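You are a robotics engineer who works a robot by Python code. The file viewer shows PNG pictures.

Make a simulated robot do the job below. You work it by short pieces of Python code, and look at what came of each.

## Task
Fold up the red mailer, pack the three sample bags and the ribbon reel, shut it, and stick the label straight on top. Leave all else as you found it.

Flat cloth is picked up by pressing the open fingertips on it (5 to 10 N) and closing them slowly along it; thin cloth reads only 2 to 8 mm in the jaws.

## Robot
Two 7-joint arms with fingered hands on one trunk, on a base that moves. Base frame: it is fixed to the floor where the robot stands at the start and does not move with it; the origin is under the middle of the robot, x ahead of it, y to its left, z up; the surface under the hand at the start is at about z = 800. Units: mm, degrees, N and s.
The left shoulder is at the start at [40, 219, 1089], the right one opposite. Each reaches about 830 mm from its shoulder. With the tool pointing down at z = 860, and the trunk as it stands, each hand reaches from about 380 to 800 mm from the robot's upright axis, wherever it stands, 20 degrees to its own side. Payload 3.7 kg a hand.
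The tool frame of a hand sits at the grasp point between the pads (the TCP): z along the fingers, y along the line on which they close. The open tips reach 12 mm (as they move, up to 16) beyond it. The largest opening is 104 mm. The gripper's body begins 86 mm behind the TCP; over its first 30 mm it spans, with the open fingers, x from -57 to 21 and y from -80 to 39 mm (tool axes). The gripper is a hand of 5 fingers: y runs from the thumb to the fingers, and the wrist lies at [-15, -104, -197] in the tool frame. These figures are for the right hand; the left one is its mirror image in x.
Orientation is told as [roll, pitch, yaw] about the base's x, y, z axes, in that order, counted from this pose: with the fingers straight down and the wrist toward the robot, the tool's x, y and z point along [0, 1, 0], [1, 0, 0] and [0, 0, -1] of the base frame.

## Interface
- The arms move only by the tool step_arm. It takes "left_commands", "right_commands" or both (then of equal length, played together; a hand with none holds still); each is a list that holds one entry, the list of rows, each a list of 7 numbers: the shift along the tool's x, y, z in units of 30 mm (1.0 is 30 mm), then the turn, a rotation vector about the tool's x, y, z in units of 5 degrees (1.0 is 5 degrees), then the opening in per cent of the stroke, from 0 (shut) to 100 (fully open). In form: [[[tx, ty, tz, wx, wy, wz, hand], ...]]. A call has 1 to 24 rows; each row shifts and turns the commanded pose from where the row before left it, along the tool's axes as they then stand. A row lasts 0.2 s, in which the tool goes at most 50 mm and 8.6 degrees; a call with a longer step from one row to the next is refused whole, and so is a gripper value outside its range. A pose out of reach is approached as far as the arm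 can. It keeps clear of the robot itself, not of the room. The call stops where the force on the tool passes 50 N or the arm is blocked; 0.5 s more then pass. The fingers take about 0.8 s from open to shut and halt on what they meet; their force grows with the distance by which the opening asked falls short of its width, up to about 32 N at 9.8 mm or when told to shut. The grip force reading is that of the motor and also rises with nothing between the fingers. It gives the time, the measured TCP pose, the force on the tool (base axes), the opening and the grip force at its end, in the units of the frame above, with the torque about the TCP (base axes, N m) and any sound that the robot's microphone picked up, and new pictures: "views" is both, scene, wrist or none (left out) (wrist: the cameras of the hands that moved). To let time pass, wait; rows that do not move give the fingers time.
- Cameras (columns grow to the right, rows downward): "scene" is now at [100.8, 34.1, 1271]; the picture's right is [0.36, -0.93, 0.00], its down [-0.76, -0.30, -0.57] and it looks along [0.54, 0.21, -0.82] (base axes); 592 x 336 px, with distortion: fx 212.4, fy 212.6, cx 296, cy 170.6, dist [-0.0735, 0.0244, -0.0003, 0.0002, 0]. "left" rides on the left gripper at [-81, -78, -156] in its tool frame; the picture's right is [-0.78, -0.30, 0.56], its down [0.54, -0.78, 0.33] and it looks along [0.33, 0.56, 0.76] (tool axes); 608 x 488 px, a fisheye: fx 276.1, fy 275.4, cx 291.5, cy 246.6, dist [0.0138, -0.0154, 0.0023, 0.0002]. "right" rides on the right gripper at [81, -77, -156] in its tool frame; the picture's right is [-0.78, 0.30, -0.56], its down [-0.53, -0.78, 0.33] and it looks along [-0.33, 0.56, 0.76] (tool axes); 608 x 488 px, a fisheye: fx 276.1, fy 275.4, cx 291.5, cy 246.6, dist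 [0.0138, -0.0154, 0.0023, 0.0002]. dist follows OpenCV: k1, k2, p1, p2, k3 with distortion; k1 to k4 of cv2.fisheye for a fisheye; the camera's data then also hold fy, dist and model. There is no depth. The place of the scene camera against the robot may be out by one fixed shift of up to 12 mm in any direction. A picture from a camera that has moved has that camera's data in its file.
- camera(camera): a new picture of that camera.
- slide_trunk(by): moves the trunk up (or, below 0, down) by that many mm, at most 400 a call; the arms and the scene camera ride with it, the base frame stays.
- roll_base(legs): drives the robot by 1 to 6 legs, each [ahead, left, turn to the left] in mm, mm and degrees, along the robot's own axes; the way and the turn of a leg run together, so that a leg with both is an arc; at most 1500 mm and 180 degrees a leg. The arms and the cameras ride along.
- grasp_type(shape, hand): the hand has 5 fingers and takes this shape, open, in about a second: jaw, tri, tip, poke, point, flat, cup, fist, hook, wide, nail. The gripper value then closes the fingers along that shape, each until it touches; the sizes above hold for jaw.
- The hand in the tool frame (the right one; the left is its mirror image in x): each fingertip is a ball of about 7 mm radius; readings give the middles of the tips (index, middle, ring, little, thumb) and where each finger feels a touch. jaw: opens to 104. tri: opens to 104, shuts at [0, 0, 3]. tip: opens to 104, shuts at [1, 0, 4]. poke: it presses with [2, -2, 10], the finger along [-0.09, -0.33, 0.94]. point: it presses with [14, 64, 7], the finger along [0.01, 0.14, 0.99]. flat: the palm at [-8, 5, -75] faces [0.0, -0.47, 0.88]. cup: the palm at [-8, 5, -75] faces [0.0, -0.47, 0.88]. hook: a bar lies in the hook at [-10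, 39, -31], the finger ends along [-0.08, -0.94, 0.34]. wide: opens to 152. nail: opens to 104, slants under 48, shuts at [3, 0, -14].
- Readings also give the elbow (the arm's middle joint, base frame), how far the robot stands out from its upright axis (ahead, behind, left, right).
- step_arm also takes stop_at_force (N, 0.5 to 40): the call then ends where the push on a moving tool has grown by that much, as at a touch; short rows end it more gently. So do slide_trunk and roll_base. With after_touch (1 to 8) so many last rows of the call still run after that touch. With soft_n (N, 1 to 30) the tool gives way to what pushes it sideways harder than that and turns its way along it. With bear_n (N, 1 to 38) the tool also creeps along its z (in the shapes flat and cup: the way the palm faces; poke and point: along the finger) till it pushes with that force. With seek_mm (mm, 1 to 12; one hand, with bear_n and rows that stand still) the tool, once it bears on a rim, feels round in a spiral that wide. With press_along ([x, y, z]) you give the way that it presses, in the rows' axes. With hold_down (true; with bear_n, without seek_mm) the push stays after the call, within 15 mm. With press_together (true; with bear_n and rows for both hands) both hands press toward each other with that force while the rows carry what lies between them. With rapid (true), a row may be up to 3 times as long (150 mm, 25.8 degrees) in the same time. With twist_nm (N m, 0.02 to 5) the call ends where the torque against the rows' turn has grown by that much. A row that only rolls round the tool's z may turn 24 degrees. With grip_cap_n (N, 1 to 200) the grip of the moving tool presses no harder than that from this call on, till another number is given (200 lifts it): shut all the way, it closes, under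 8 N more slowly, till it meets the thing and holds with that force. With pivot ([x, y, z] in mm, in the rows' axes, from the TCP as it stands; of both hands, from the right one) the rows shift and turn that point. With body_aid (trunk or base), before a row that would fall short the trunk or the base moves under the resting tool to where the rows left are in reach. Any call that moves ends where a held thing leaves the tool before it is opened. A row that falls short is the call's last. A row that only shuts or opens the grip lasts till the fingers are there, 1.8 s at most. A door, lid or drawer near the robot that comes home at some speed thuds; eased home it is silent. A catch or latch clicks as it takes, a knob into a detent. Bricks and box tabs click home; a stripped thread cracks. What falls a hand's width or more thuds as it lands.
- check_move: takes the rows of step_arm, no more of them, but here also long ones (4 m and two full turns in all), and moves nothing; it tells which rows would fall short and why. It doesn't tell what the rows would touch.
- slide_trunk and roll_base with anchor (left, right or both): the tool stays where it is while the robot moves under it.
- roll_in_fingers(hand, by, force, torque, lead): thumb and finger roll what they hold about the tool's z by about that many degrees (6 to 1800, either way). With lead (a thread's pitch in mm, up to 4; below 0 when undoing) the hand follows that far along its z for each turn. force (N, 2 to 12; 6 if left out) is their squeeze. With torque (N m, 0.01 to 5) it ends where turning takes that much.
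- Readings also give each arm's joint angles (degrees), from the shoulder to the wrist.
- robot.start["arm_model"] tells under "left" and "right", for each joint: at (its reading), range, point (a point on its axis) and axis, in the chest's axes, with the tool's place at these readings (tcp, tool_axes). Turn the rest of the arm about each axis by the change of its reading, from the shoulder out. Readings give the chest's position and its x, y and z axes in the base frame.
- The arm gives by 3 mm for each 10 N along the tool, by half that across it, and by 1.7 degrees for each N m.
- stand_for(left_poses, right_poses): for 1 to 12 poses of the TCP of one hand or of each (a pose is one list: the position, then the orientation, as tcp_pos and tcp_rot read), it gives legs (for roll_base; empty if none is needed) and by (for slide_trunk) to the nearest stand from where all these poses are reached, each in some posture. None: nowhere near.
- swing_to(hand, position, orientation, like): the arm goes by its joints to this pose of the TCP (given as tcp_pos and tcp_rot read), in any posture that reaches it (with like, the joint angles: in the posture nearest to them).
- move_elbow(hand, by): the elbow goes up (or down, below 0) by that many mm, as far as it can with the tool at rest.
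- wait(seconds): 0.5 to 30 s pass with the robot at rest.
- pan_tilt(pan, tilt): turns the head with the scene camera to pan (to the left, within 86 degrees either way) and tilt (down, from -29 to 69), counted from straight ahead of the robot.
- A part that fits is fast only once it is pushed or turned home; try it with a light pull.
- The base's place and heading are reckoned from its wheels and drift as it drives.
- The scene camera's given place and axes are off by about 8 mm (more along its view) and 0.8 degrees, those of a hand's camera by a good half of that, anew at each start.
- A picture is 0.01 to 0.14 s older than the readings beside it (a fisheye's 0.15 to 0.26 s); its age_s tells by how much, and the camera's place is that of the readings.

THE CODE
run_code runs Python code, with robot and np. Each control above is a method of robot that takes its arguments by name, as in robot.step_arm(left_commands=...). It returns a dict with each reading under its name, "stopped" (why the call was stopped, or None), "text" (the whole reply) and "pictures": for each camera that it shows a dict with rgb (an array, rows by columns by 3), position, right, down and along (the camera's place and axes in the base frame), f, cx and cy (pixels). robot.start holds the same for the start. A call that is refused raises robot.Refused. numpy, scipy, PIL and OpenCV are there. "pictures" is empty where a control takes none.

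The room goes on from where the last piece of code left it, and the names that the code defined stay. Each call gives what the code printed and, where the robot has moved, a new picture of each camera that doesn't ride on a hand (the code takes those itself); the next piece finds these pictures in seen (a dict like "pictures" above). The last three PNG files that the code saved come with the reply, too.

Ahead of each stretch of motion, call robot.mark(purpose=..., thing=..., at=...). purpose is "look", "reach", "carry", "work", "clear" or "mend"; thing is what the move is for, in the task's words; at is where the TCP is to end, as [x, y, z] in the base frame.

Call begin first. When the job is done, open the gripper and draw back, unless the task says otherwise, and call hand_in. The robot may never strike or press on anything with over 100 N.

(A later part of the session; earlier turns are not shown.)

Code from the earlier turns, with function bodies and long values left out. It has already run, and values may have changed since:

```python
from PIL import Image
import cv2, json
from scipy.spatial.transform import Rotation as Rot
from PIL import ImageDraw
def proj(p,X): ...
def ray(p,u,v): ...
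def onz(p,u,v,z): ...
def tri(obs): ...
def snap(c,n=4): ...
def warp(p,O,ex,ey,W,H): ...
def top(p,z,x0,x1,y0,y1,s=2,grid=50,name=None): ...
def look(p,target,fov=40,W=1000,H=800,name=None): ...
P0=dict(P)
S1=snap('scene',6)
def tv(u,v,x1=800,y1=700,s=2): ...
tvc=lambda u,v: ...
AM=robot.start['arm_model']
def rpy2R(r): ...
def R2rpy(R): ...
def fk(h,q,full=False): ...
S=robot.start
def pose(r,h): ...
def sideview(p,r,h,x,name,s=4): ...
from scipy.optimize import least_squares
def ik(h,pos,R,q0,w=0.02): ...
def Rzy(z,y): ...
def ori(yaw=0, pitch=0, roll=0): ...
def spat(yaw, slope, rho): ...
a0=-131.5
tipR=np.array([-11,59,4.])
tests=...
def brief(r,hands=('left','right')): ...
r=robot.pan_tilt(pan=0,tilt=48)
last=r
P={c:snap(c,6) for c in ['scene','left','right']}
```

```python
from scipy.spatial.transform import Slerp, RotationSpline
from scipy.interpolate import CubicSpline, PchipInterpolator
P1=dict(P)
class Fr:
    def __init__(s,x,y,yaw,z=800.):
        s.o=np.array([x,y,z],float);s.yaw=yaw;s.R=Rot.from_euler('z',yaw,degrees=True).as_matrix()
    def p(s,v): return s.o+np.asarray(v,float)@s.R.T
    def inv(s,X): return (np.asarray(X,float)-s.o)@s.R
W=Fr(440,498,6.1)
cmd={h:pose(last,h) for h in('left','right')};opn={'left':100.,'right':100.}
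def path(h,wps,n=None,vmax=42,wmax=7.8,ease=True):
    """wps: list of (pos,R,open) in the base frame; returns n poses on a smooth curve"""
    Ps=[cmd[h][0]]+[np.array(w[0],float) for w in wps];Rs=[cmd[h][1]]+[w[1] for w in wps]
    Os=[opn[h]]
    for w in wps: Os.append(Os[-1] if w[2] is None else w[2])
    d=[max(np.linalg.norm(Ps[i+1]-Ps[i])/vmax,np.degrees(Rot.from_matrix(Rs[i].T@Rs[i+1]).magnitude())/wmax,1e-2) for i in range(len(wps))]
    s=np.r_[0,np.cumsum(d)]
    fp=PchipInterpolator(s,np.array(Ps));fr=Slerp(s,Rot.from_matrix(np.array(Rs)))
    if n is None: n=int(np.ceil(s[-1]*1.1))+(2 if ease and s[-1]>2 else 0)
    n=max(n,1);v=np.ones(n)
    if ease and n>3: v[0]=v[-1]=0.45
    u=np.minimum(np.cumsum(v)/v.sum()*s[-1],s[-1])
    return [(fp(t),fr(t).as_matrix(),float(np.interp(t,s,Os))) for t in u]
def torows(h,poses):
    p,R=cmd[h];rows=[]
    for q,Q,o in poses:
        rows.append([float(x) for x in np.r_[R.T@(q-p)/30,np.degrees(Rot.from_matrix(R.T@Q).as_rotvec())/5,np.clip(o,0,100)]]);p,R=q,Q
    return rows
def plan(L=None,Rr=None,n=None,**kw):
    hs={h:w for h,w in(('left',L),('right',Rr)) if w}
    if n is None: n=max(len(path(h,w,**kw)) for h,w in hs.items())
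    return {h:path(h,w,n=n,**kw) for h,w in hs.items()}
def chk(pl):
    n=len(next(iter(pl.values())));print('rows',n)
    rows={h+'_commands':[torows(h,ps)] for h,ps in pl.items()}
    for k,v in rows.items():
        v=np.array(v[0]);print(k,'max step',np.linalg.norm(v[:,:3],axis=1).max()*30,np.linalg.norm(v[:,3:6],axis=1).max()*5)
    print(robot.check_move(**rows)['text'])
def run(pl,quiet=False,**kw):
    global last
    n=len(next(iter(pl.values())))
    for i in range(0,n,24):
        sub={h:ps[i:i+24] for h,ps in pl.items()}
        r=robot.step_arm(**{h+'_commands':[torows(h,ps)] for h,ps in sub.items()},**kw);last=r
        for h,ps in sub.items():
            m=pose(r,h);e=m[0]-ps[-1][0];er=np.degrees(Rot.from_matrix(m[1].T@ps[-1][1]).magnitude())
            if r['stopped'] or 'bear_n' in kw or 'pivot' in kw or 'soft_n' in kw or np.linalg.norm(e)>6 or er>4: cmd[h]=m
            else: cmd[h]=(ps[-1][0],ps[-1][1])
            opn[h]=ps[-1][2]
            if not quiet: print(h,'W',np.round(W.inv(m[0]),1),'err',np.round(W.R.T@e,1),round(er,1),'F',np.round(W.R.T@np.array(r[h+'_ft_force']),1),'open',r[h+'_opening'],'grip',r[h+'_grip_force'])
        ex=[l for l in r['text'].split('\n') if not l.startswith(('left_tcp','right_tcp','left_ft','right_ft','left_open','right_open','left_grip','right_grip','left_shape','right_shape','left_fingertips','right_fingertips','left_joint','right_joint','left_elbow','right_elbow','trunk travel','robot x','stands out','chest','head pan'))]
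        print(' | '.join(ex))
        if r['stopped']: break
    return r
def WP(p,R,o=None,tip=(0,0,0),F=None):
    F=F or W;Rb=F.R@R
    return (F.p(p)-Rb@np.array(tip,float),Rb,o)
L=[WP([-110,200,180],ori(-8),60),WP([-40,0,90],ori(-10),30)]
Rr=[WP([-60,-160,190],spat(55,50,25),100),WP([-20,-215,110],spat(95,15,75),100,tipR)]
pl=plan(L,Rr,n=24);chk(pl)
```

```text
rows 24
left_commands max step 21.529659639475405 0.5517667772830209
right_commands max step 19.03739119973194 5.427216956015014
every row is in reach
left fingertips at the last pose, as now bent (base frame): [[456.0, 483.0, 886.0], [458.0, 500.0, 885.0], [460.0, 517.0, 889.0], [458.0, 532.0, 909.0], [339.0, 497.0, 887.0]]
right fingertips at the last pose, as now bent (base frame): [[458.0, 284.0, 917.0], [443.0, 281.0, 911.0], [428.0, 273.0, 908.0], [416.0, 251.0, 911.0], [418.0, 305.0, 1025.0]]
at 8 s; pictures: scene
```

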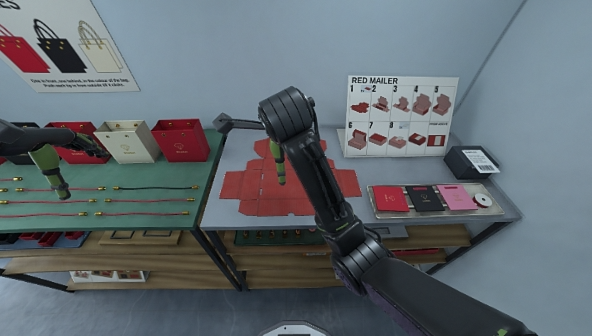

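```python
robot.mark(purpose="reach",thing="red mailer",at=[float(x) for x in W.p([-40,0,10])])
r=run(plan(L,Rr))
print(r['left_fingertips'],r['left_joint angles'],r['right_joint angles'],r['chest position'])
P={c:snap(c,6) for c in ['scene','left','right']};P2=dict(P)
def topW(p,z,a0,a1,b0,b1,s=2,grid=50,name=None,F=None):
    F=F or W
    Wd=int((b1-b0)*s);H=int((a1-a0)*s)
    im=Image.fromarray(warp(p,F.p([a1,b1,z]),-F.R[:,1]/s,-F.R[:,0]/s,Wd,H)); d=ImageDraw.Draw(im)
    for x in np.arange(np.ceil(a0/grid)*grid,a1,grid):
        d.text((2,(a1-x)*s),f'{x:.0f}',fill=(255,255,0))
        for y in np.arange(np.ceil(b0/grid)*grid,b1,grid):
            u,v=(b1-y)*s,(a1-x)*s
            d.line([u-4,v,u+4,v],fill=(255,255,0));d.line([u,v-4,u,v+4],fill=(255,255,0))
    for y in np.arange(np.ceil(b0/grid)*grid,b1,grid): d.text(((b1-y)*s,2),f'{y:.0f}',fill=(255,255,0))
    if name: im.save(name)
    return im
topW(P['left'],0,-200,350,-300,300,2,name='a.png')
topW(P['right'],0,-200,350,-300,300,2,name='b.png')
```

```text
left W [-42.8   1.3  87.6] err [-2.8  1.3 -2.4] 0.2 F [-0.6 -0.1  0.4] open 32.1 grip 0.0
right W [ -25.3 -205.9  169.5] err [ 0.3 -2.   0.7] 0.2 F [0.4 0.3 0.6] open 103.6 grip 0.0
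time: 13.5 | left joints allow a turn about the tool's z of: [110.0, -80.0] | right joints allow a turn about the tool's z of: [40.0, -130.0]
[[-5.6, 23.0, 3.6], [10.9, 22.5, 4.5], [26.5, 22.4, 0.1], [42.7, 24.9, -11.8], [0.3, -23.9, 3.4]] [45.1, 8.8, -47.9, 89.5, 15.5, -84.8, 39.7] [48.4, 21.2, -4.9, 65.0, 61.0, -105.8, 84.2] [-151.2, 434.7, 1199.0]
at 13 s; pictures: scene, a.png, b.png
```

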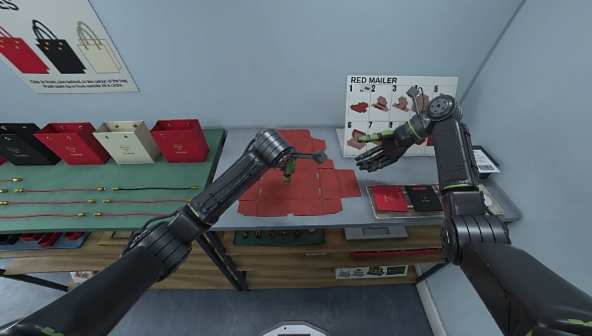

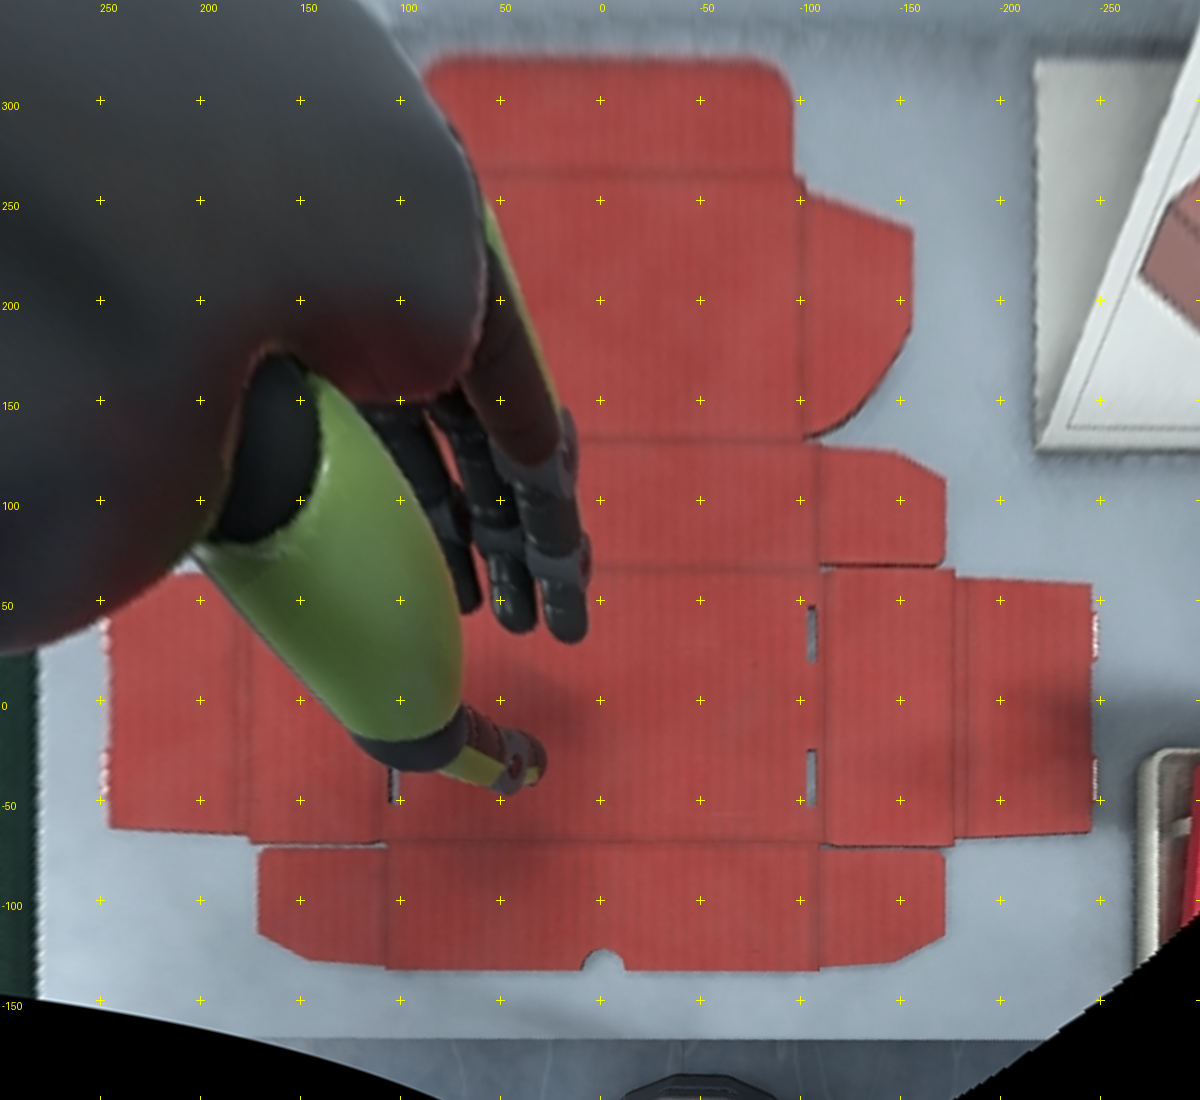

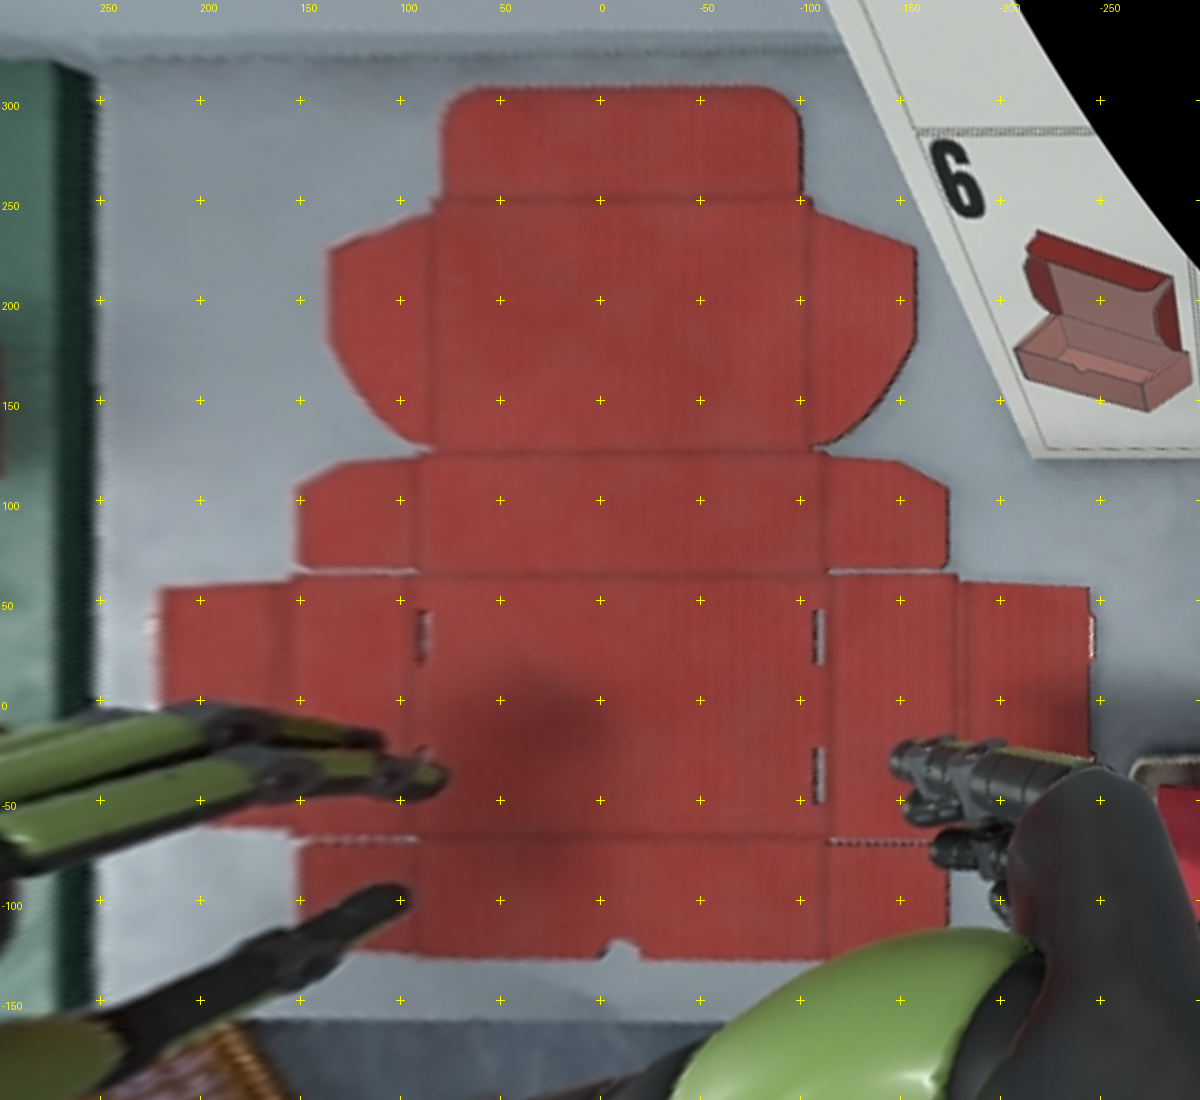

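```python
from skimage import measure
```

```text
Traceback (most recent call last):
  File "code11", line 2, in <module>
    from skimage import measure
ModuleNotFoundError: No module named 'skimage'
at 13 s; pictures: none, as the robot has not moved
```

```python
from scipy.ndimage import map_coordinates
def redness(p):
    a=p['rgb'].astype(float);return a[...,0]-(a[...,1]+a[...,2])/2
def adj(p,c):
    q=dict(p);R=np.c_[p['right'],p['down'],p['along']];R2=R@Rot.from_rotvec(np.radians(c[3:6])).as_matrix()
    q['position']=p['position']+R@c[:3];q['right'],q['down'],q['along']=R2.T;return q
def rays(p,uv):
    a=(uv[:,0]-p['cx'])/p['f'];b=(uv[:,1]-p['cy'])/p['fy'];k=p['dist']
    if p['model']=='fisheye':
        td=np.hypot(a,b);th=td.copy()
        for _ in range(12): th=td/(1+k[0]*th**2+k[1]*th**4+k[2]*th**6+k[3]*th**8)
        return np.c_[a/td*np.sin(th),b/td*np.sin(th),np.cos(th)]
    K=np.array([[p['f'],0,p['cx']],[0,p['fy'],p['cy']],[0,0,1]])
    q=cv2.undistortPointsIter(uv[:,None].astype(float),K,k,None,None,(3,100,1e-9))[:,0];d=np.c_[q,np.ones(len(q))]
    return d/np.linalg.norm(d,axis=1)[:,None]
g0=np.array([131.7,173,64,61,246,155.5,325,95,257,240,128,130.])
def segs(g):
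    S=[((-g[0],20),(-g[0],100)),((-108,g[1]),(-80,g[1])),((-g[2],190),(-g[3],240)),((-18,g[4]),(18,g[4])),((g[3],240),(g[2],190)),((80,g[1]),(108,g[1])),
       ((195,g[5]),(232,g[5])),((g[9],150),(g[8],107)),((272,g[7]),(298,g[7])),((g[6],68),(g[6],2))]
    S=np.array(S,float);M=S[:,::-1]*[1,-1];return np.r_[S,M]
def samples(g):
    X=[];N=[]
    for a,b in segs(g):
        d=(b-a)/np.linalg.norm(b-a)
        for t in np.linspace(0,1,7): X.append(a+(b-a)*t);N.append([-d[1],d[0]])
    return np.array(X),np.array(N)
def find(p,F,g,rng):
    X,N=samples(g);rd=redness(p);br=p['rgb'].astype(float)[...,1];out=[]
    t=np.arange(-rng-5,rng+5.01,0.25)
    for i,(x,n) in enumerate(zip(X,N)):
        pts=np.c_[x+t[:,None]*n,np.zeros(len(t))];uv=proj(p,F.p(pts))
        if uv.min()<3 or uv[:,0].max()>p['rgb'].shape[1]-4 or uv[:,1].max()>p['rgb'].shape[0]-4: continue
        v=map_coordinates(rd,[uv[:,1],uv[:,0]],order=1);b=map_coordinates(br,[uv[:,1],uv[:,0]],order=1)
        lo,hi=v[-8:].mean(),v[:8].mean()
        if hi<55 or lo>5 or b[-8:].mean()<90: continue
        k=np.argmax(v<(lo+hi)/2)
        if abs(t[k])>rng: continue
        out.append((i,*uv[k]))
    return np.array(out)
views=[('left',P0['left'],0,Fr(433.4,506.9,6.15)),('right',P0['right'],0,Fr(438,508,6.15)),('left',P1['left'],1,W),('right',P1['right'],1,Fr(443.7,493.5,6.0)),('left',P2['left'],1,W),('right',P2['right'],1,W),('scene',P1['scene'],1,Fr(434,507,5.6)),('scene',P2['scene'],1,Fr(434,507,5.6)),('scene',S1,0,Fr(427,509,6.5)),('scene',P0['scene'],0,Fr(426,520,6.5))]
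ci={'left':0,'right':1,'scene':2}
x=np.r_[np.zeros(18),433.4,506.9,6.15,440,498,6.1,801.5,g0]
def unpack(x): return x[:18].reshape(3,6),[Fr(*x[18:21],x[24]),Fr(*x[21:24],x[24])],x[25:]
for it,rng in enumerate((14,10,5,3)):
    C,Fs,g=unpack(x)
    obs=[find(adj(p,C[ci[c]]),F if it==0 else Fs[k],g,rng) for c,p,k,F in views]
    rs=[rays(v[1],o[:,1:]) if len(o) else None for v,o in zip(views,obs)]
    def res(x,split=False):
        C,Fs,g=unpack(x);X,N=samples(g);out=[]
        for (c,p,k,_),o,d in zip(views,obs,rs):
            if d is None: continue
            q=adj(p,C[ci[c]]);D=d@np.array([q['right'],q['down'],q['along']]);Y=q['position']+D*((x[24]-q['position'][2])/D[:,2])[:,None]
            y=Fs[k].inv(Y)[:,:2];i=o[:,0].astype(int);out.append(((y-X[i])*N[i]).sum(1)*(0.4 if c=='scene' else 1))
        if split: return out
        return np.r_[np.concatenate(out),(C/np.array([[3,3,3,.4,.4,.4]]*2+[[6,6,9,.6,.6,.6]])).ravel()*1.0,(g-g0)*0.02,(x[24]-801.5)/5]
    s=least_squares(res,x,loss='soft_l1',f_scale=0.7);x=s.x
    print([len(o) for o in obs],[round(float(np.median(np.abs(e))),2) for e in res(x,True)])
C,Fs,g=unpack(x);print(np.round(C,2),np.round(x[18:25],2),np.round(g,1))
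for c in('left','right'): print(P2[c]['position'],P2[c]['along'])
```

```text
[108, 45, 100, 99, 105, 66, 85, 57, 100, 105] [0.24, 0.26, 0.23, 0.21, 0.2, 0.39, 0.14, 0.1, 0.14, 0.16]
[108, 45, 101, 97, 102, 114, 89, 79, 124, 117] [0.29, 0.29, 0.21, 0.25, 0.22, 0.21, 0.16, 0.14, 0.12, 0.17]
[104, 44, 102, 98, 103, 114, 88, 63, 106, 99] [0.22, 0.25, 0.21, 0.25, 0.23, 0.19, 0.11, 0.08, 0.09, 0.14]
[104, 44, 103, 98, 103, 115, 72, 51, 74, 87] [0.25, 0.25, 0.22, 0.25, 0.25, 0.14, 0.08, 0.07, 0.07, 0.1]
[[ 0.06  1.96  4.52  0.13  0.16 -0.17]
 [-0.62  2.24 -3.99 -0.35 -0.47 -0.02]
 [ 5.55  6.01 10.81  0.81  0.5   0.28]] [433.7  503.76   6.18 435.77 495.95   5.98 801.95] [129.6 167.6  63.4  61.  239.3 151.1 316.1  92.5 249.8 234.  128.  130. ]
[ 312.6  417.6 1042.9] [ 0.5777  0.2989 -0.7596]
[ 519.1  179.2 1100.9] [-0.2857  0.5293 -0.7989]
at 13 s; pictures: none, as the robot has not moved
```

```python
CAL={c:C[i].copy() for c,i in ci.items()}
W=Fr(x[21],x[22],x[23])
def sync(hs=('left','right')):
    for h in hs: cmd[h]=pose(last,h)
def tips(h,r=None,F=None):
    r=r or last;F=F or W;p,R=pose(r,h);return F.inv(p+np.array(r[h+'_fingertips'])@R.T)
sync()
r=run(plan([WP([-35,-2,24],ori(-10),30)]))
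sync(['left'])
r=run(plan([WP([-35,-2,6],ori(-10),30)],n=8,ease=False),stop_at_force=3)
print(np.round(tips('left'),1));print(r['text'])
```

```text
left W [-33.7  -3.7  25.5] err [ 1.3 -1.7  1.5] 0.2 F [ 0.5 -0.4  0.1] open 32.1 grip 0.0
time: 14.3 | left joints allow a turn about the tool's z of: [100.0, -70.0]
left W [-33.3  -2.2  15.5] err [ 1.7 -0.2  9.5] 0.2 F [ 0.2 -0.6  0.6] open 31.8 grip 0.1
time: 16.1 | left_touch: [[-9.9, 22.6, 12.0], -, -, -, -] | left joints allow a turn about the tool's z of: [100.0, -70.0] | stopped in row 7 (left hand): the force on the tool changed by as much as was asked; the commanded pose now lies on the row's line, as far along as the tool got
[[-12.1 -12.2  11.6]
 [ -9.2   4.6  11. ]
 [ -6.6  20.   15.3]
 [ -1.3  35.6  27.2]
 [-56.8   2.2  12.1]]
time: 16.1
left_tcp_pos: [402.9, 490.3, 815.5]
left_tcp_rot: [-0.2, 0.0, -4.0]
left_ft_force: [0.3, -0.6, 0.6]
left_ft_torque: [0.01, 0.01, 0.02]
left_opening: 31.8
left_grip_force: 0.1
left_shape: jaw
left_fingertips: [[-6.2, 22.6, 3.9], [10.9, 22.5, 4.5], [26.5, 22.4, 0.1], [42.7, 24.9, -11.8], [0.3, -23.9, 3.4]]
left_touch: [[-9.9, 22.6, 12.0], -, -, -, -]
left_joint angles: [40.1, 7.8, -49.8, 81.2, 11.6, -73.5, 40.3]
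left_elbow: [79.1, 704.3, 965.0]
right_tcp_pos: [436.9, 290.5, 969.7]
right_tcp_rot: [44.4, 68.8, -32.4]
right_ft_force: [0.9, 0.5, 0.0]
right_ft_torque: [0.0, 0.02, 0.04]
right_opening: 103.6
right_grip_force: 0.0
right_shape: jaw
right_fingertips: [[5.9, 58.0, 3.2], [-10.9, 58.8, 4.2], [-28.1, 59.1, 0.0], [-43.2, 57.7, -20.0], [0.2, -59.1, 1.7]]
right_joint angles: [48.4, 21.2, -4.9, 65.0, 61.0, -105.8, 84.2]
right_elbow: [147.6, 127.9, 1016.8]
left joints allow a turn about the tool's z of: [100.0, -70.0]
trunk travel left (down, up): [-437.0, 34.0]
robot x, y, heading: [-152.7, 432.3, 4.8]
stands out: [621.0, 316.0, 320.0, 418.0]
chest position: [-151.2, 434.6, 1199.0]
chest axes: [[0.9964, 0.0844, -0.0029], [-0.0844, 0.9964, 0.001], [0.003, -0.0008, 1.0]]
head pan, tilt: [0.0, 48.0]
stopped in row 7 (left hand): the force on the tool changed by as much as was asked; the commanded pose now lies on the row's line, as far along as the tool got
at 16 s; pictures: scene
```

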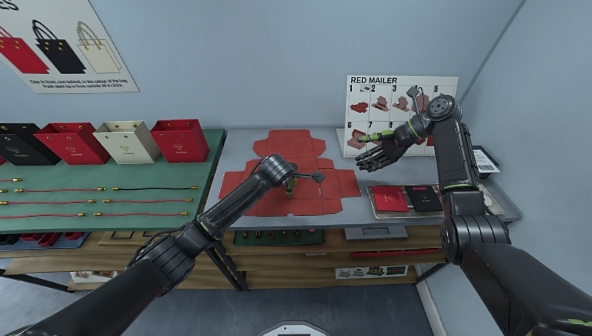

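```python
P3={c:snap(c,6) for c in ['left']}
views.append(('left',P3['left'],1,W))
for it,rng in enumerate((4,3)):
    C,Fs,g=unpack(x)
    obs=[find(adj(p,C[ci[c]]),Fs[k],g,rng) for c,p,k,F in views]
    rs=[rays(v[1],o[:,1:]) if len(o) else None for v,o in zip(views,obs)]
    s=least_squares(lambda x:np.r_[res(x),(x[24]-803)*3],x,loss='soft_l1',f_scale=0.7);x=s.x
    print([len(o) for o in obs],[round(float(np.median(np.abs(e))),2) for e in res(x,True)])
C,Fs,g=unpack(x);print(np.round(C,2),np.round(x[18:25],2),np.round(g,1))
CAL={c:C[i].copy() for c,i in ci.items()}
W=Fr(x[21],x[22],x[23],803.2)
def cam(c,n=5): return adj(snap(c,n),CAL[c])
topW(adj(P2['left'],CAL['left']),0,-180,140,-280,20,4,grid=20,name='a.png')
topW(adj(P2['right'],CAL['right']),0,40,340,-280,20,4,grid=20,name='b.png')
```

```text
[104, 44, 103, 98, 104, 114, 84, 55, 93, 94, 106] [0.31, 0.2, 0.23, 0.22, 0.24, 0.21, 0.07, 0.06, 0.1, 0.12, 0.22]
[104, 44, 103, 98, 103, 115, 71, 49, 73, 85, 106] [0.3, 0.21, 0.27, 0.26, 0.27, 0.15, 0.07, 0.06, 0.11, 0.1, 0.25]
[[-3.600e-01  1.990e+00  3.930e+00  1.200e-01  1.700e-01 -1.700e-01]
 [-5.900e-01  2.390e+00 -4.460e+00 -3.500e-01 -4.600e-01  1.000e-02]
 [ 5.220e+00  6.010e+00  1.028e+01  8.100e-01  5.200e-01  2.700e-01]] [433.55 504.08   6.17 435.61 495.94   5.94 802.06] [129.7 167.7  63.5  61.1 239.6 151.2 316.6  92.4 250.  234.4 128.  130. ]
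at 16 s; pictures: a.png, b.png
```

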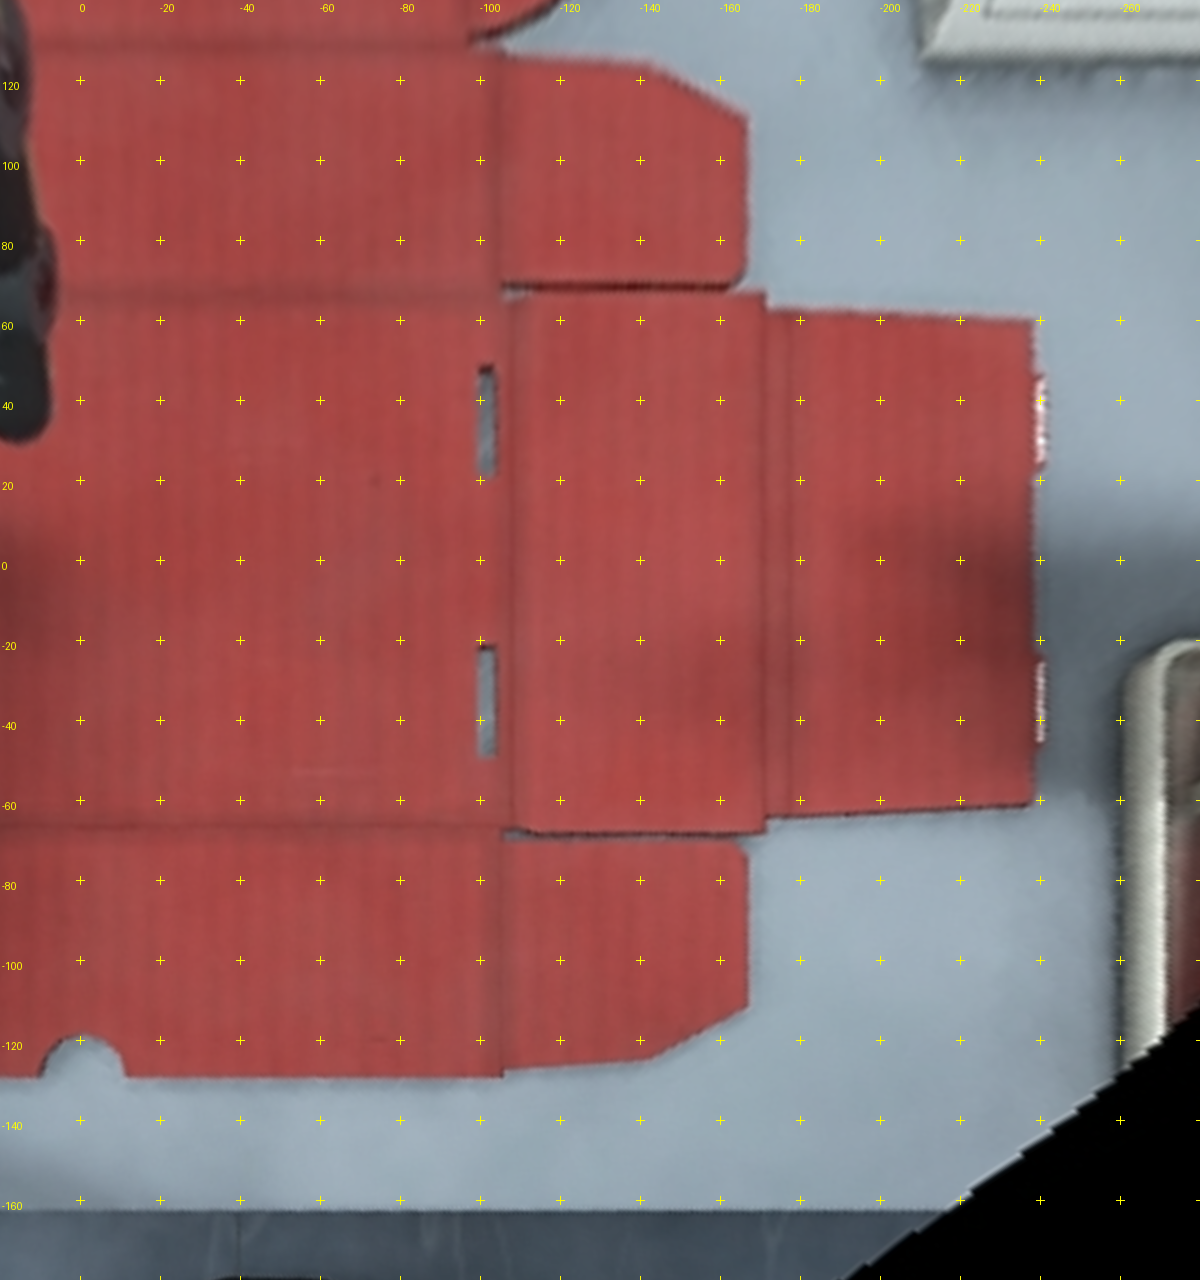

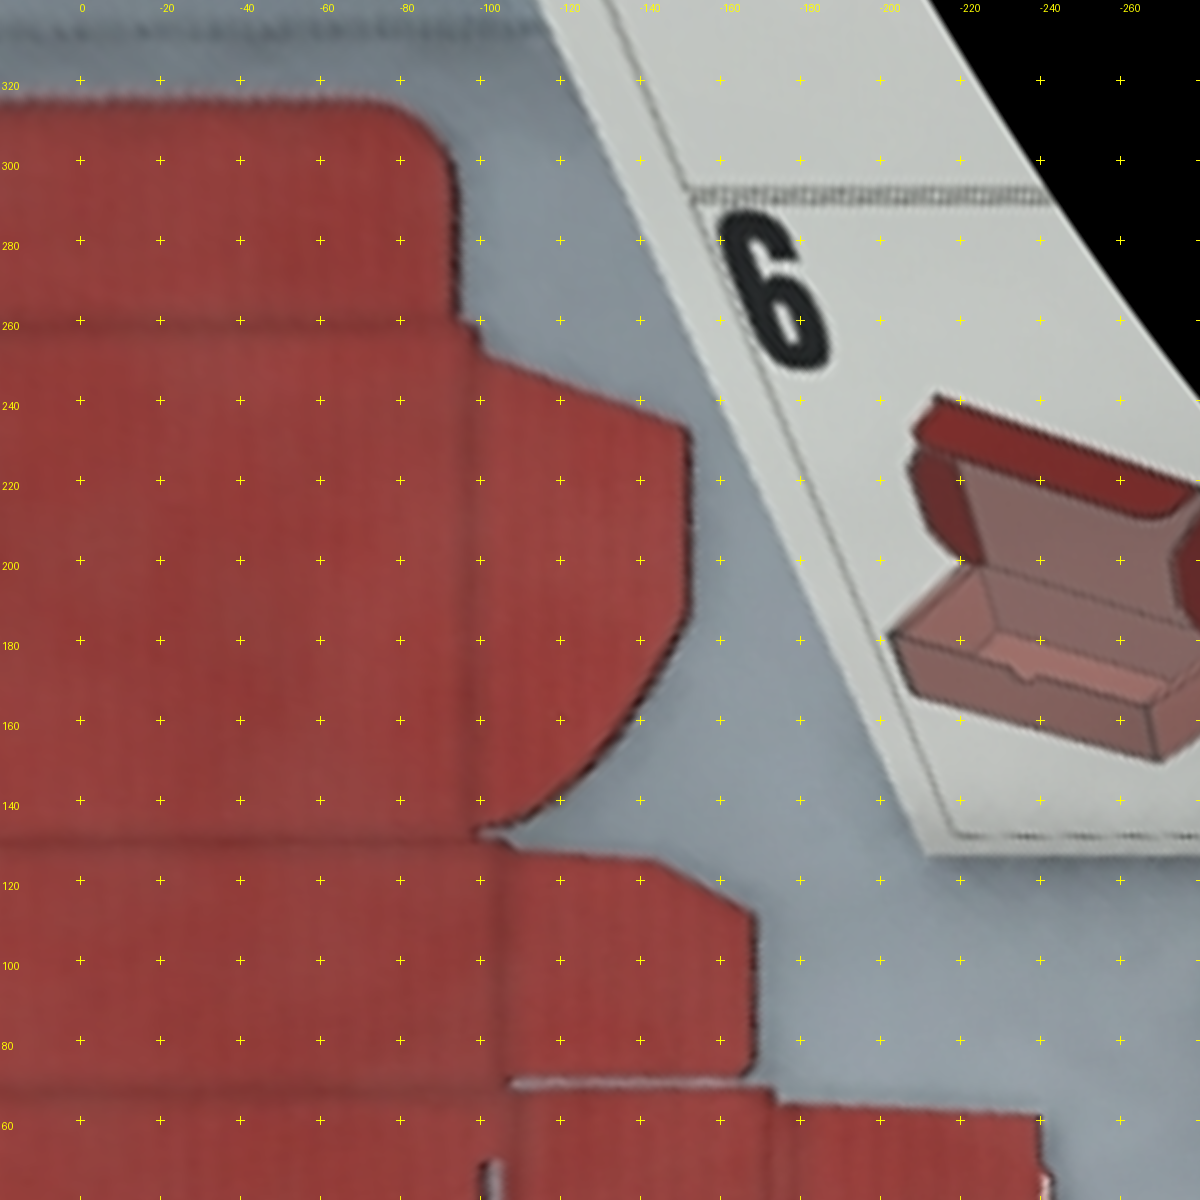

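```python
sync(['left'])
p0,Rl=cmd['left'];w0=W.inv(p0);print(w0)
tgt=W.p([w0[0]-129.5,w0[1],w0[2]-0.5])
robot.mark(purpose="work",thing="red mailer: draw it over the table edge",at=[float(v) for v in tgt])
pl={'left':[(p0,Rl,30)]*3+path('left',[(tgt,Rl,30)],n=14)}
r=run(pl,bear_n=6)
print(np.round(tips('left'),1))
P={c:cam(c) for c in ['left','right']}
topW(P['left'],0,-300,220,-300,300,2,name='a.png')
topW(P['right'],0,-300,220,-300,300,2,name='b.png')
```

```text
[-33.11542898  -2.21785049  12.3       ]
left W [-161.9   -3.2   11.5] err [ 0.7 -1.  -0.3] 0.7 F [ 0.7 -0.3  6.6] open 31.8 grip 0.1
time: 20.0 | left_touch: [[-9.9, 21.8, 11.6], -, -, -, -] | left joints allow a turn about the tool's z of: [220.0, -50.0]
[[-142.8  -12.5    8.1]
 [-137.8    3.7    7.1]
 [-135.3   19.1   11.4]
 [-130.2   34.8   23.2]
 [-185.4    1.1    7.8]]
at 20 s; pictures: scene, a.png, b.png
```

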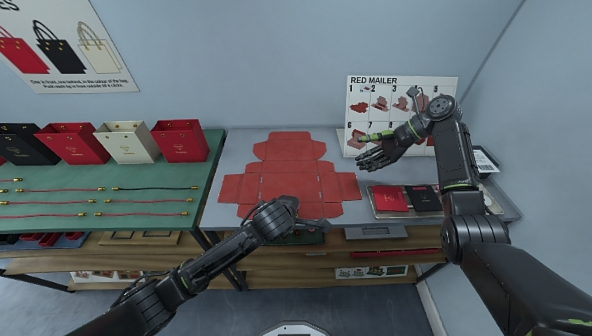

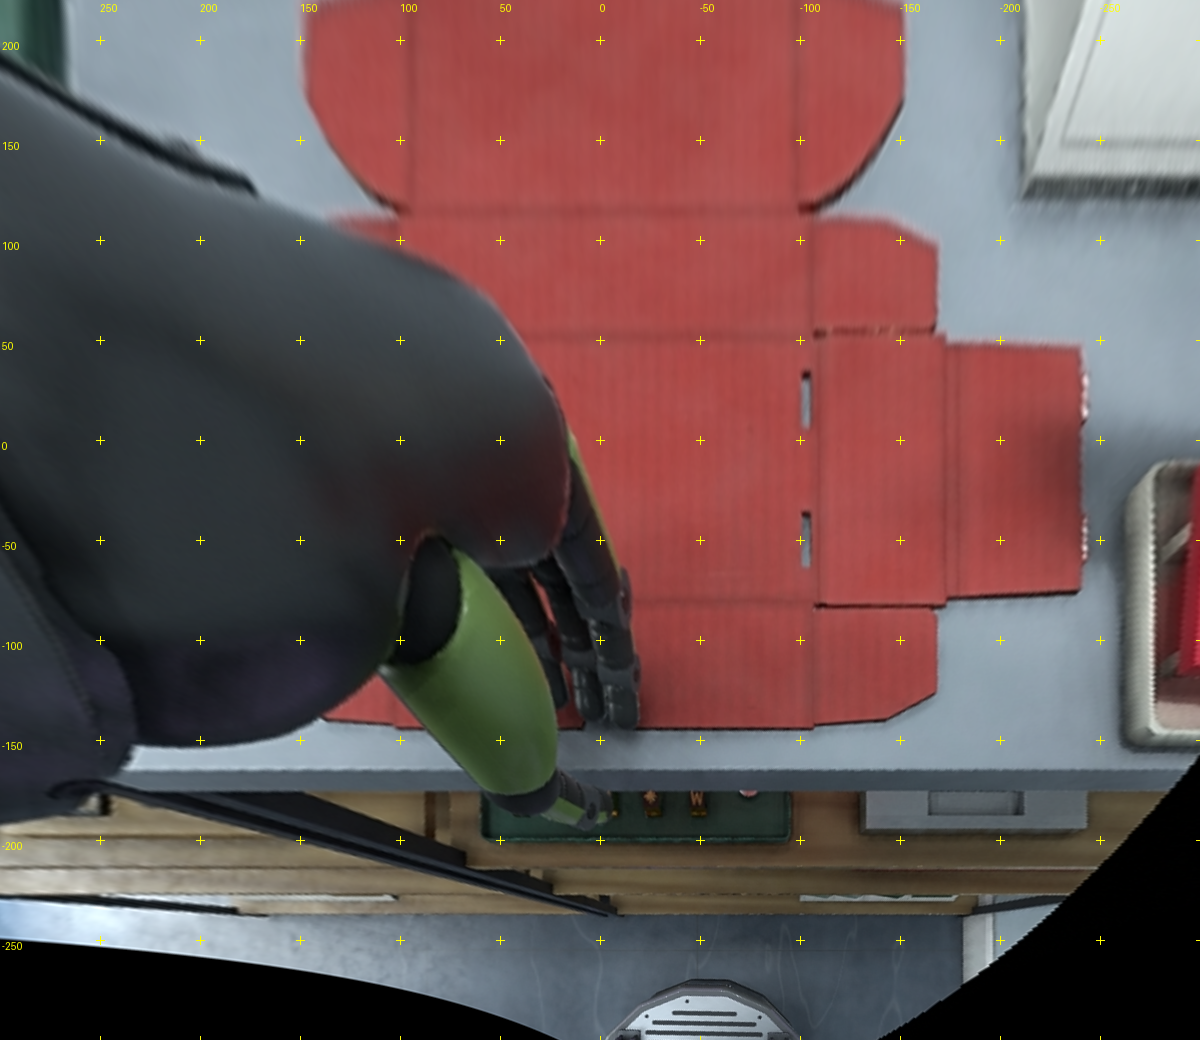

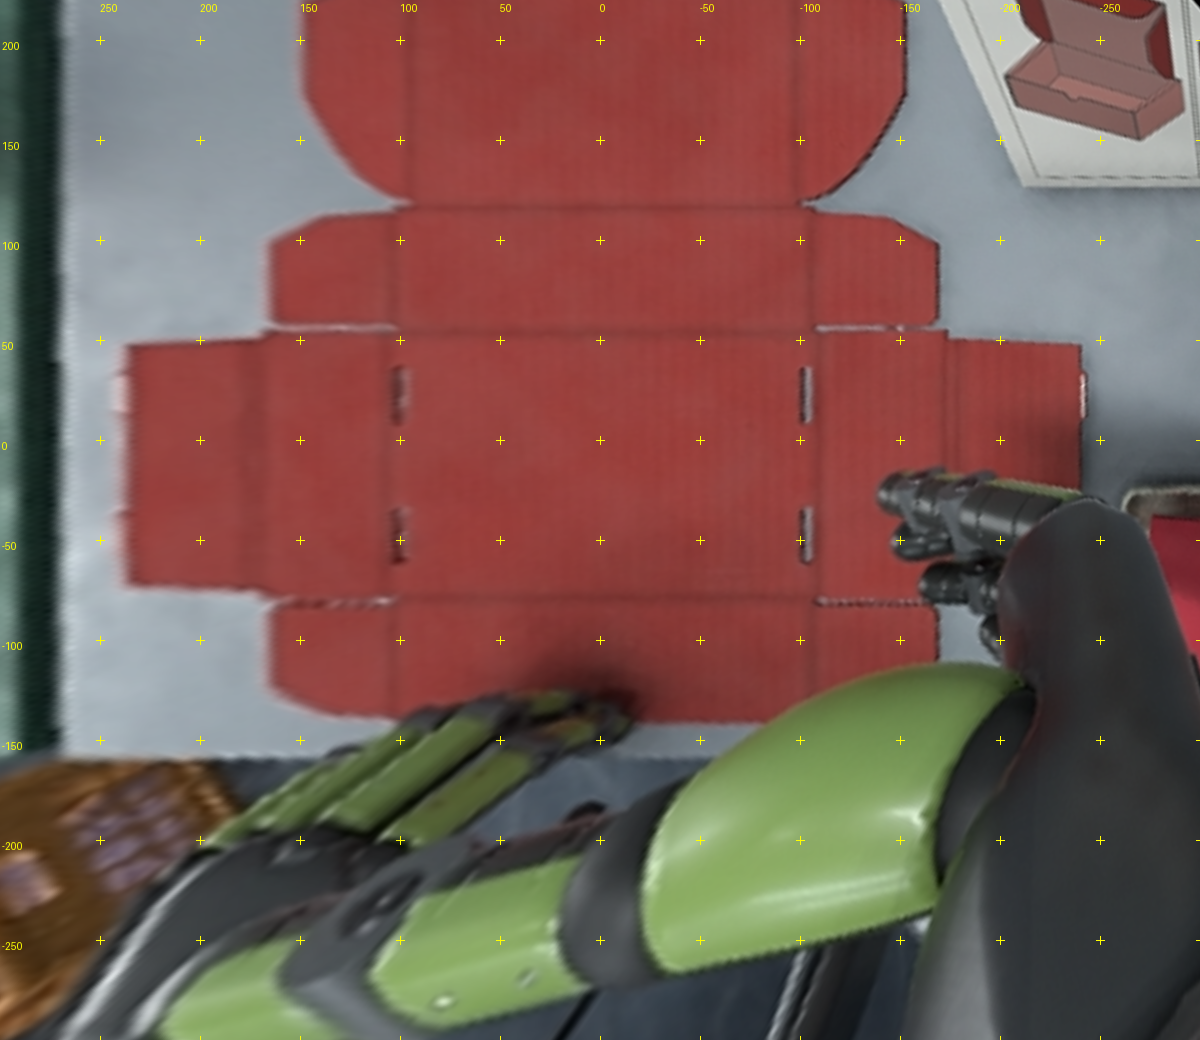

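```python
robot.mark(purpose="mend",thing="red mailer: take it anew with the finger pads",at=[float(v) for v in W.p([15,0,5])])
sync(['left'])
r=run(plan([WP([-150,-3,28],ori(-9),40),WP([15,-3,32],ori(-5),100)]))
print(r['left_fingertips'])
r=robot.grasp_type(shape='wide',hand='left');last=r;opn['left']=100
print(r['left_fingertips'],r['left_opening']);print(np.round(tips('left'),1))
Pl=cam('left');Image.fromarray(Pl['rgb']).save('a.png')
Pr=cam('right');look(Pr,W.p([15,0,60]),50,name='b.png');
```

```text
left W [13.2 -3.5 28.1] err [-1.8 -0.5 -3.9] 0.7 F [-0.   0.5  0.5] open 96.9 grip 0.0
time: 21.9 | left joints allow a turn about the tool's z of: [80.0, -60.0]
[[-6.2, 55.0, 4.0], [10.2, 59.5, 4.5], [27.3, 59.7, -0.6], [43.9, 54.8, -18.5], [0.2, -59.0, 1.2]]
[[-5.9, 83.6, -13.0], [10.7, 81.3, -12.5], [28.1, 79.4, -13.8], [44.8, 74.1, -33.2], [-1.8, -82.7, -14.0]] 149.7
[[ 95.8 -16.9  40. ]
 [ 95.   -0.2  39.6]
 [ 94.7  17.3  41. ]
 [ 91.1  34.3  60.6]
 [-69.4   2.4  42.2]]
at 23 s; pictures: scene, a.png, b.png
```

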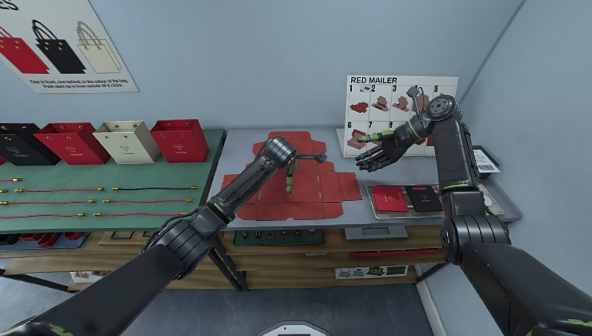

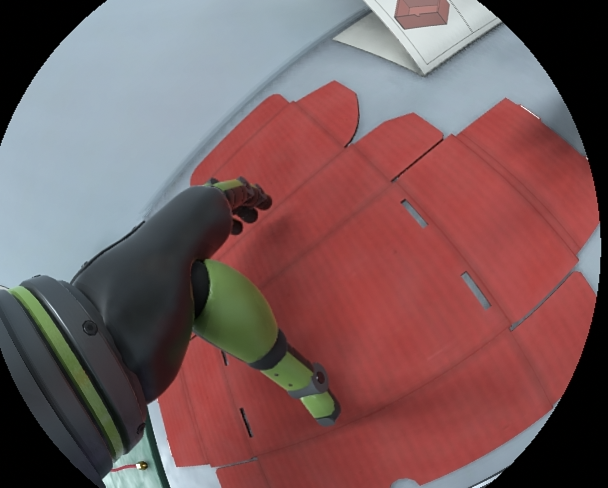

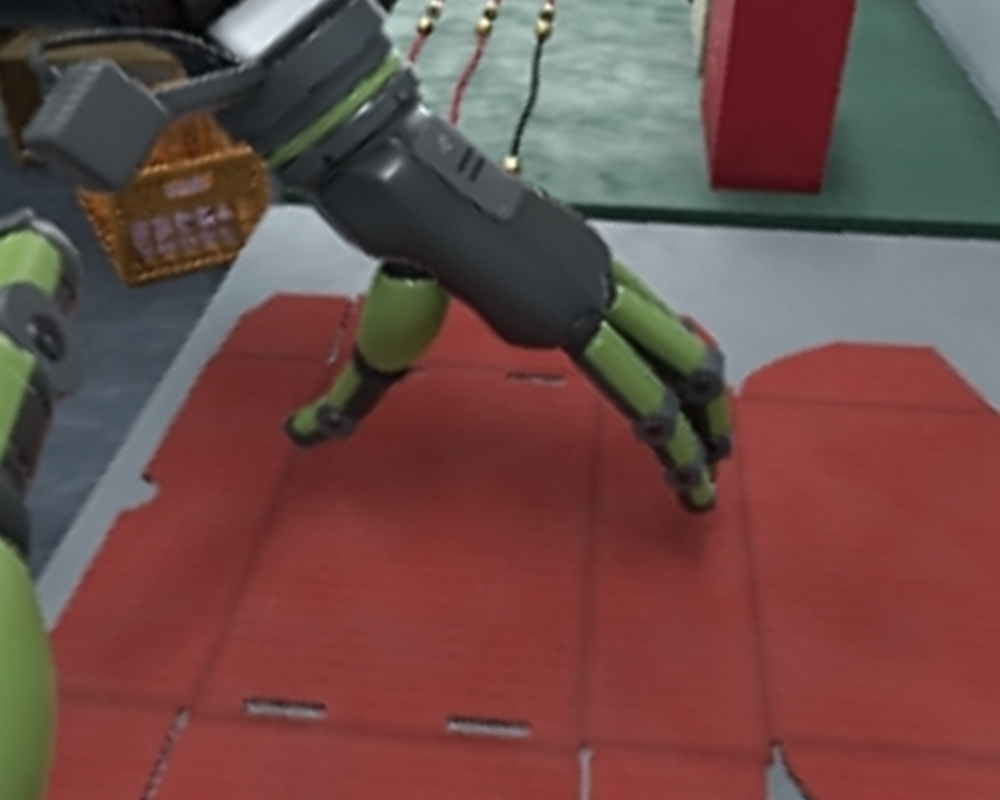

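```python
def fitblank(ps,F0,rng=(14,6,3),sel=None):
    F=F0
    for rr in rng:
        obs=[find(p,F,g,rr) for p in ps];X,N=samples(g);Y=[];I=[]
        for p,o in zip(ps,obs):
            if not len(o): continue
            D=rays(p,o[:,1:])@np.array([p['right'],p['down'],p['along']]);Y.append(p['position']+D*((802.3-p['position'][2])/D[:,2])[:,None]);I.append(o[:,0].astype(int))
        Y=np.concatenate(Y);I=np.concatenate(I)
        s=least_squares(lambda v:((Fr(*v).inv(Y)[:,:2]-X[I])*N[I]).sum(1),[F.o[0],F.o[1],F.yaw],loss='soft_l1',f_scale=.7);F=Fr(*s.x,803.2)
    print('box in W',np.round(W.inv(F.o),1),round(F.yaw-W.yaw,2),'n',len(I),'med',round(float(np.median(np.abs(s.fun))),2));return F
def FW(a,b,yaw=0): 
    o=W.p([a,b,0]);return Fr(o[0],o[1],W.yaw+yaw,803.2)
B=fitblank([Pl,Pr],FW(-13,0))
robot.mark(purpose="work",thing="red mailer: draw it over the table edge",at=[float(v) for v in W.p([-104,-3,-6])])
sync(['left'])
r=run(plan([WP([13,-3.5,-3],ori(-5,-0.5),100)]))
p0,Rl=cmd['left']
r=run({'left':[(p0,Rl,100)]*4+path('left',[(p0+W.R@np.array([-45,0,0]),Rl,100)],n=6)},bear_n=8)
print(np.round(tips('left'),1))
Pl=cam('left');Pr=cam('right')
topW(Pr,0,-300,330,-300,300,1.5,name='b.png');
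```

```text
box in W [-14.2  -0.2   0. ] -0.04 n 169 med 0.42
left W [13.6 -4.9 -3.3] err [ 0.6 -1.4 -0.3] 0.5 F [-0.1  0.   0.7] open 151.9 grip 0.1
time: 23.5 | left joints allow a turn about the tool's z of: [70.0, -50.0]
left W [-27.3  -5.3  -7.4] err [ 4.7 -1.8 -4.4] 0.3 F [2.8 0.3 9.1] open 152.0 grip 0.2
time: 26.0 | left_touch: [-, [11.0, 87.9, -7.3], -, -, [0.7, -83.4, -10.4]] | left joints allow a turn about the tool's z of: [100.0, -50.0]
[[  54.7  -17.8    7.9]
 [  56.8   -1.4    6.7]
 [  58.8   15.8   10.1]
 [  53.3   34.    31.4]
 [-111.1    2.2    5.5]]
at 26 s; pictures: scene, b.png
```

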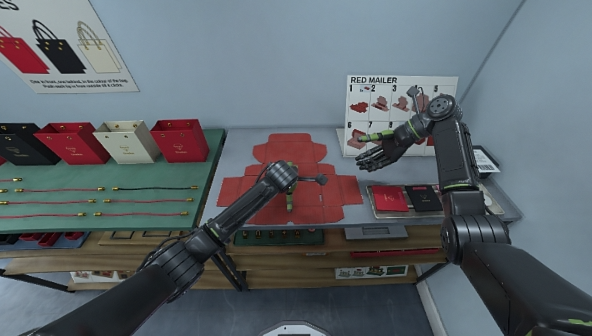

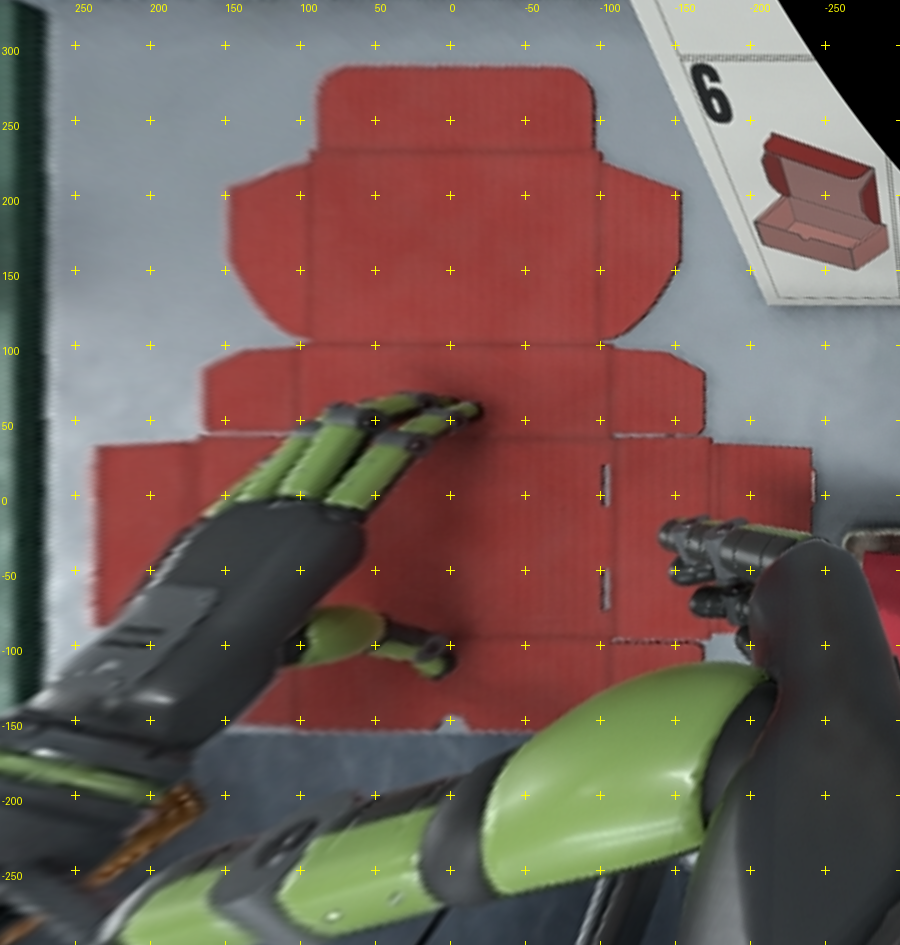

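```python
B=fitblank([Pl,Pr],FW(-29,0))
robot.mark(purpose="mend",thing="red mailer: take it by the rear edges of its side flaps",at=[float(v) for v in B.p([0,195,0])])
tipLw=np.array([10.7,81.3,-12.5]);tipRr=np.array([-28.1,59.1,0.])
Rl=ori(0,4);Rr_=spat(90,25,82)
p0=W.inv(cmd['left'][0])
cmd['left']=(cmd['left'][0],W.R@ori(-5,-0.5))
L=[WP([p0[0]+2,p0[1]+15,22],ori(-4,1),100),WP([80,180,32],Rl,100,tipLw,B),WP([80,205,14],Rl,100,tipLw,B)]
Rr=[WP([80,-195,40],Rr_,100,tipRr,B),WP([80,-195,14],Rr_,100,tipRr,B)]
pl=plan(L,Rr);chk(pl)
r=run(pl)
print(np.round(tips('left',F=B),1));print(np.round(tips('right',F=B),1))
print(r['left_tcp_rot'],R2rpy(cmd['left'][1]))
```

```text
box in W [-29.7   0.    0. ] -0.35 n 156 med 0.46
rows 8
left_commands max step 37.146158875042495 1.4069723411949633
right_commands max step 28.13823330960809 2.555856144053774
right hand would fall short: row 7 (row 7: the arm is stretched; short by 17.0 mm and 0.0 degrees; the last pose is in reach with the trunk moved by -50.0 mm; with body_aid the robot looks for a place from which the rows are in reach)
left fingertips at the last pose, as now bent (base frame): [[464.0, 689.0, 812.0], [464.0, 706.0, 812.0], [462.0, 723.0, 815.0], [456.0, 740.0, 836.0], [298.0, 678.0, 825.0]]
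right fingertips at the last pose, as now bent (base frame): [[536.0, 315.0, 822.0], [520.0, 313.0, 818.0], [503.0, 307.0, 818.0], [490.0, 288.0, 826.0], [509.0, 361.0, 926.0]]
left W [-34.  156.7  16.4] err [ -3.4 -37.6   9.2] 0.6 F [0.5 0.2 0.6] open 151.9 grip 0.1
right W [  68.9 -170.   100.8] err [ 0.  -0.8 30.2] 1.1 F [0.7 0.1 0.2] open 103.6 grip 0.0
time: 28.4 | right hand out of reach, approached as far as the arm can: row 6 (row 6: the arm is stretched; short by 4.0 mm and 0.0 degrees) | left joints allow a turn about the tool's z of: [110.0, -110.0] | right joints allow a turn about the tool's z of: [0.0, 0.0]
[[ 78.5 150.5  25. ]
 [ 78.9 166.5  24.3]
 [ 80.2 184.3  27.2]
 [ 75.  202.   49.1]
 [-88.3 156.   37.2]]
[[ 114.3 -189.7   48.1]
 [  97.8 -190.3   44.6]
 [  80.9 -195.5   43.8]
 [  65.9 -214.2   51.2]
 [  90.8 -143.8  153.3]]
[0.1, 3.8, 5.1] [0.1 3.8 5.1]
at 28 s; pictures: scene
```

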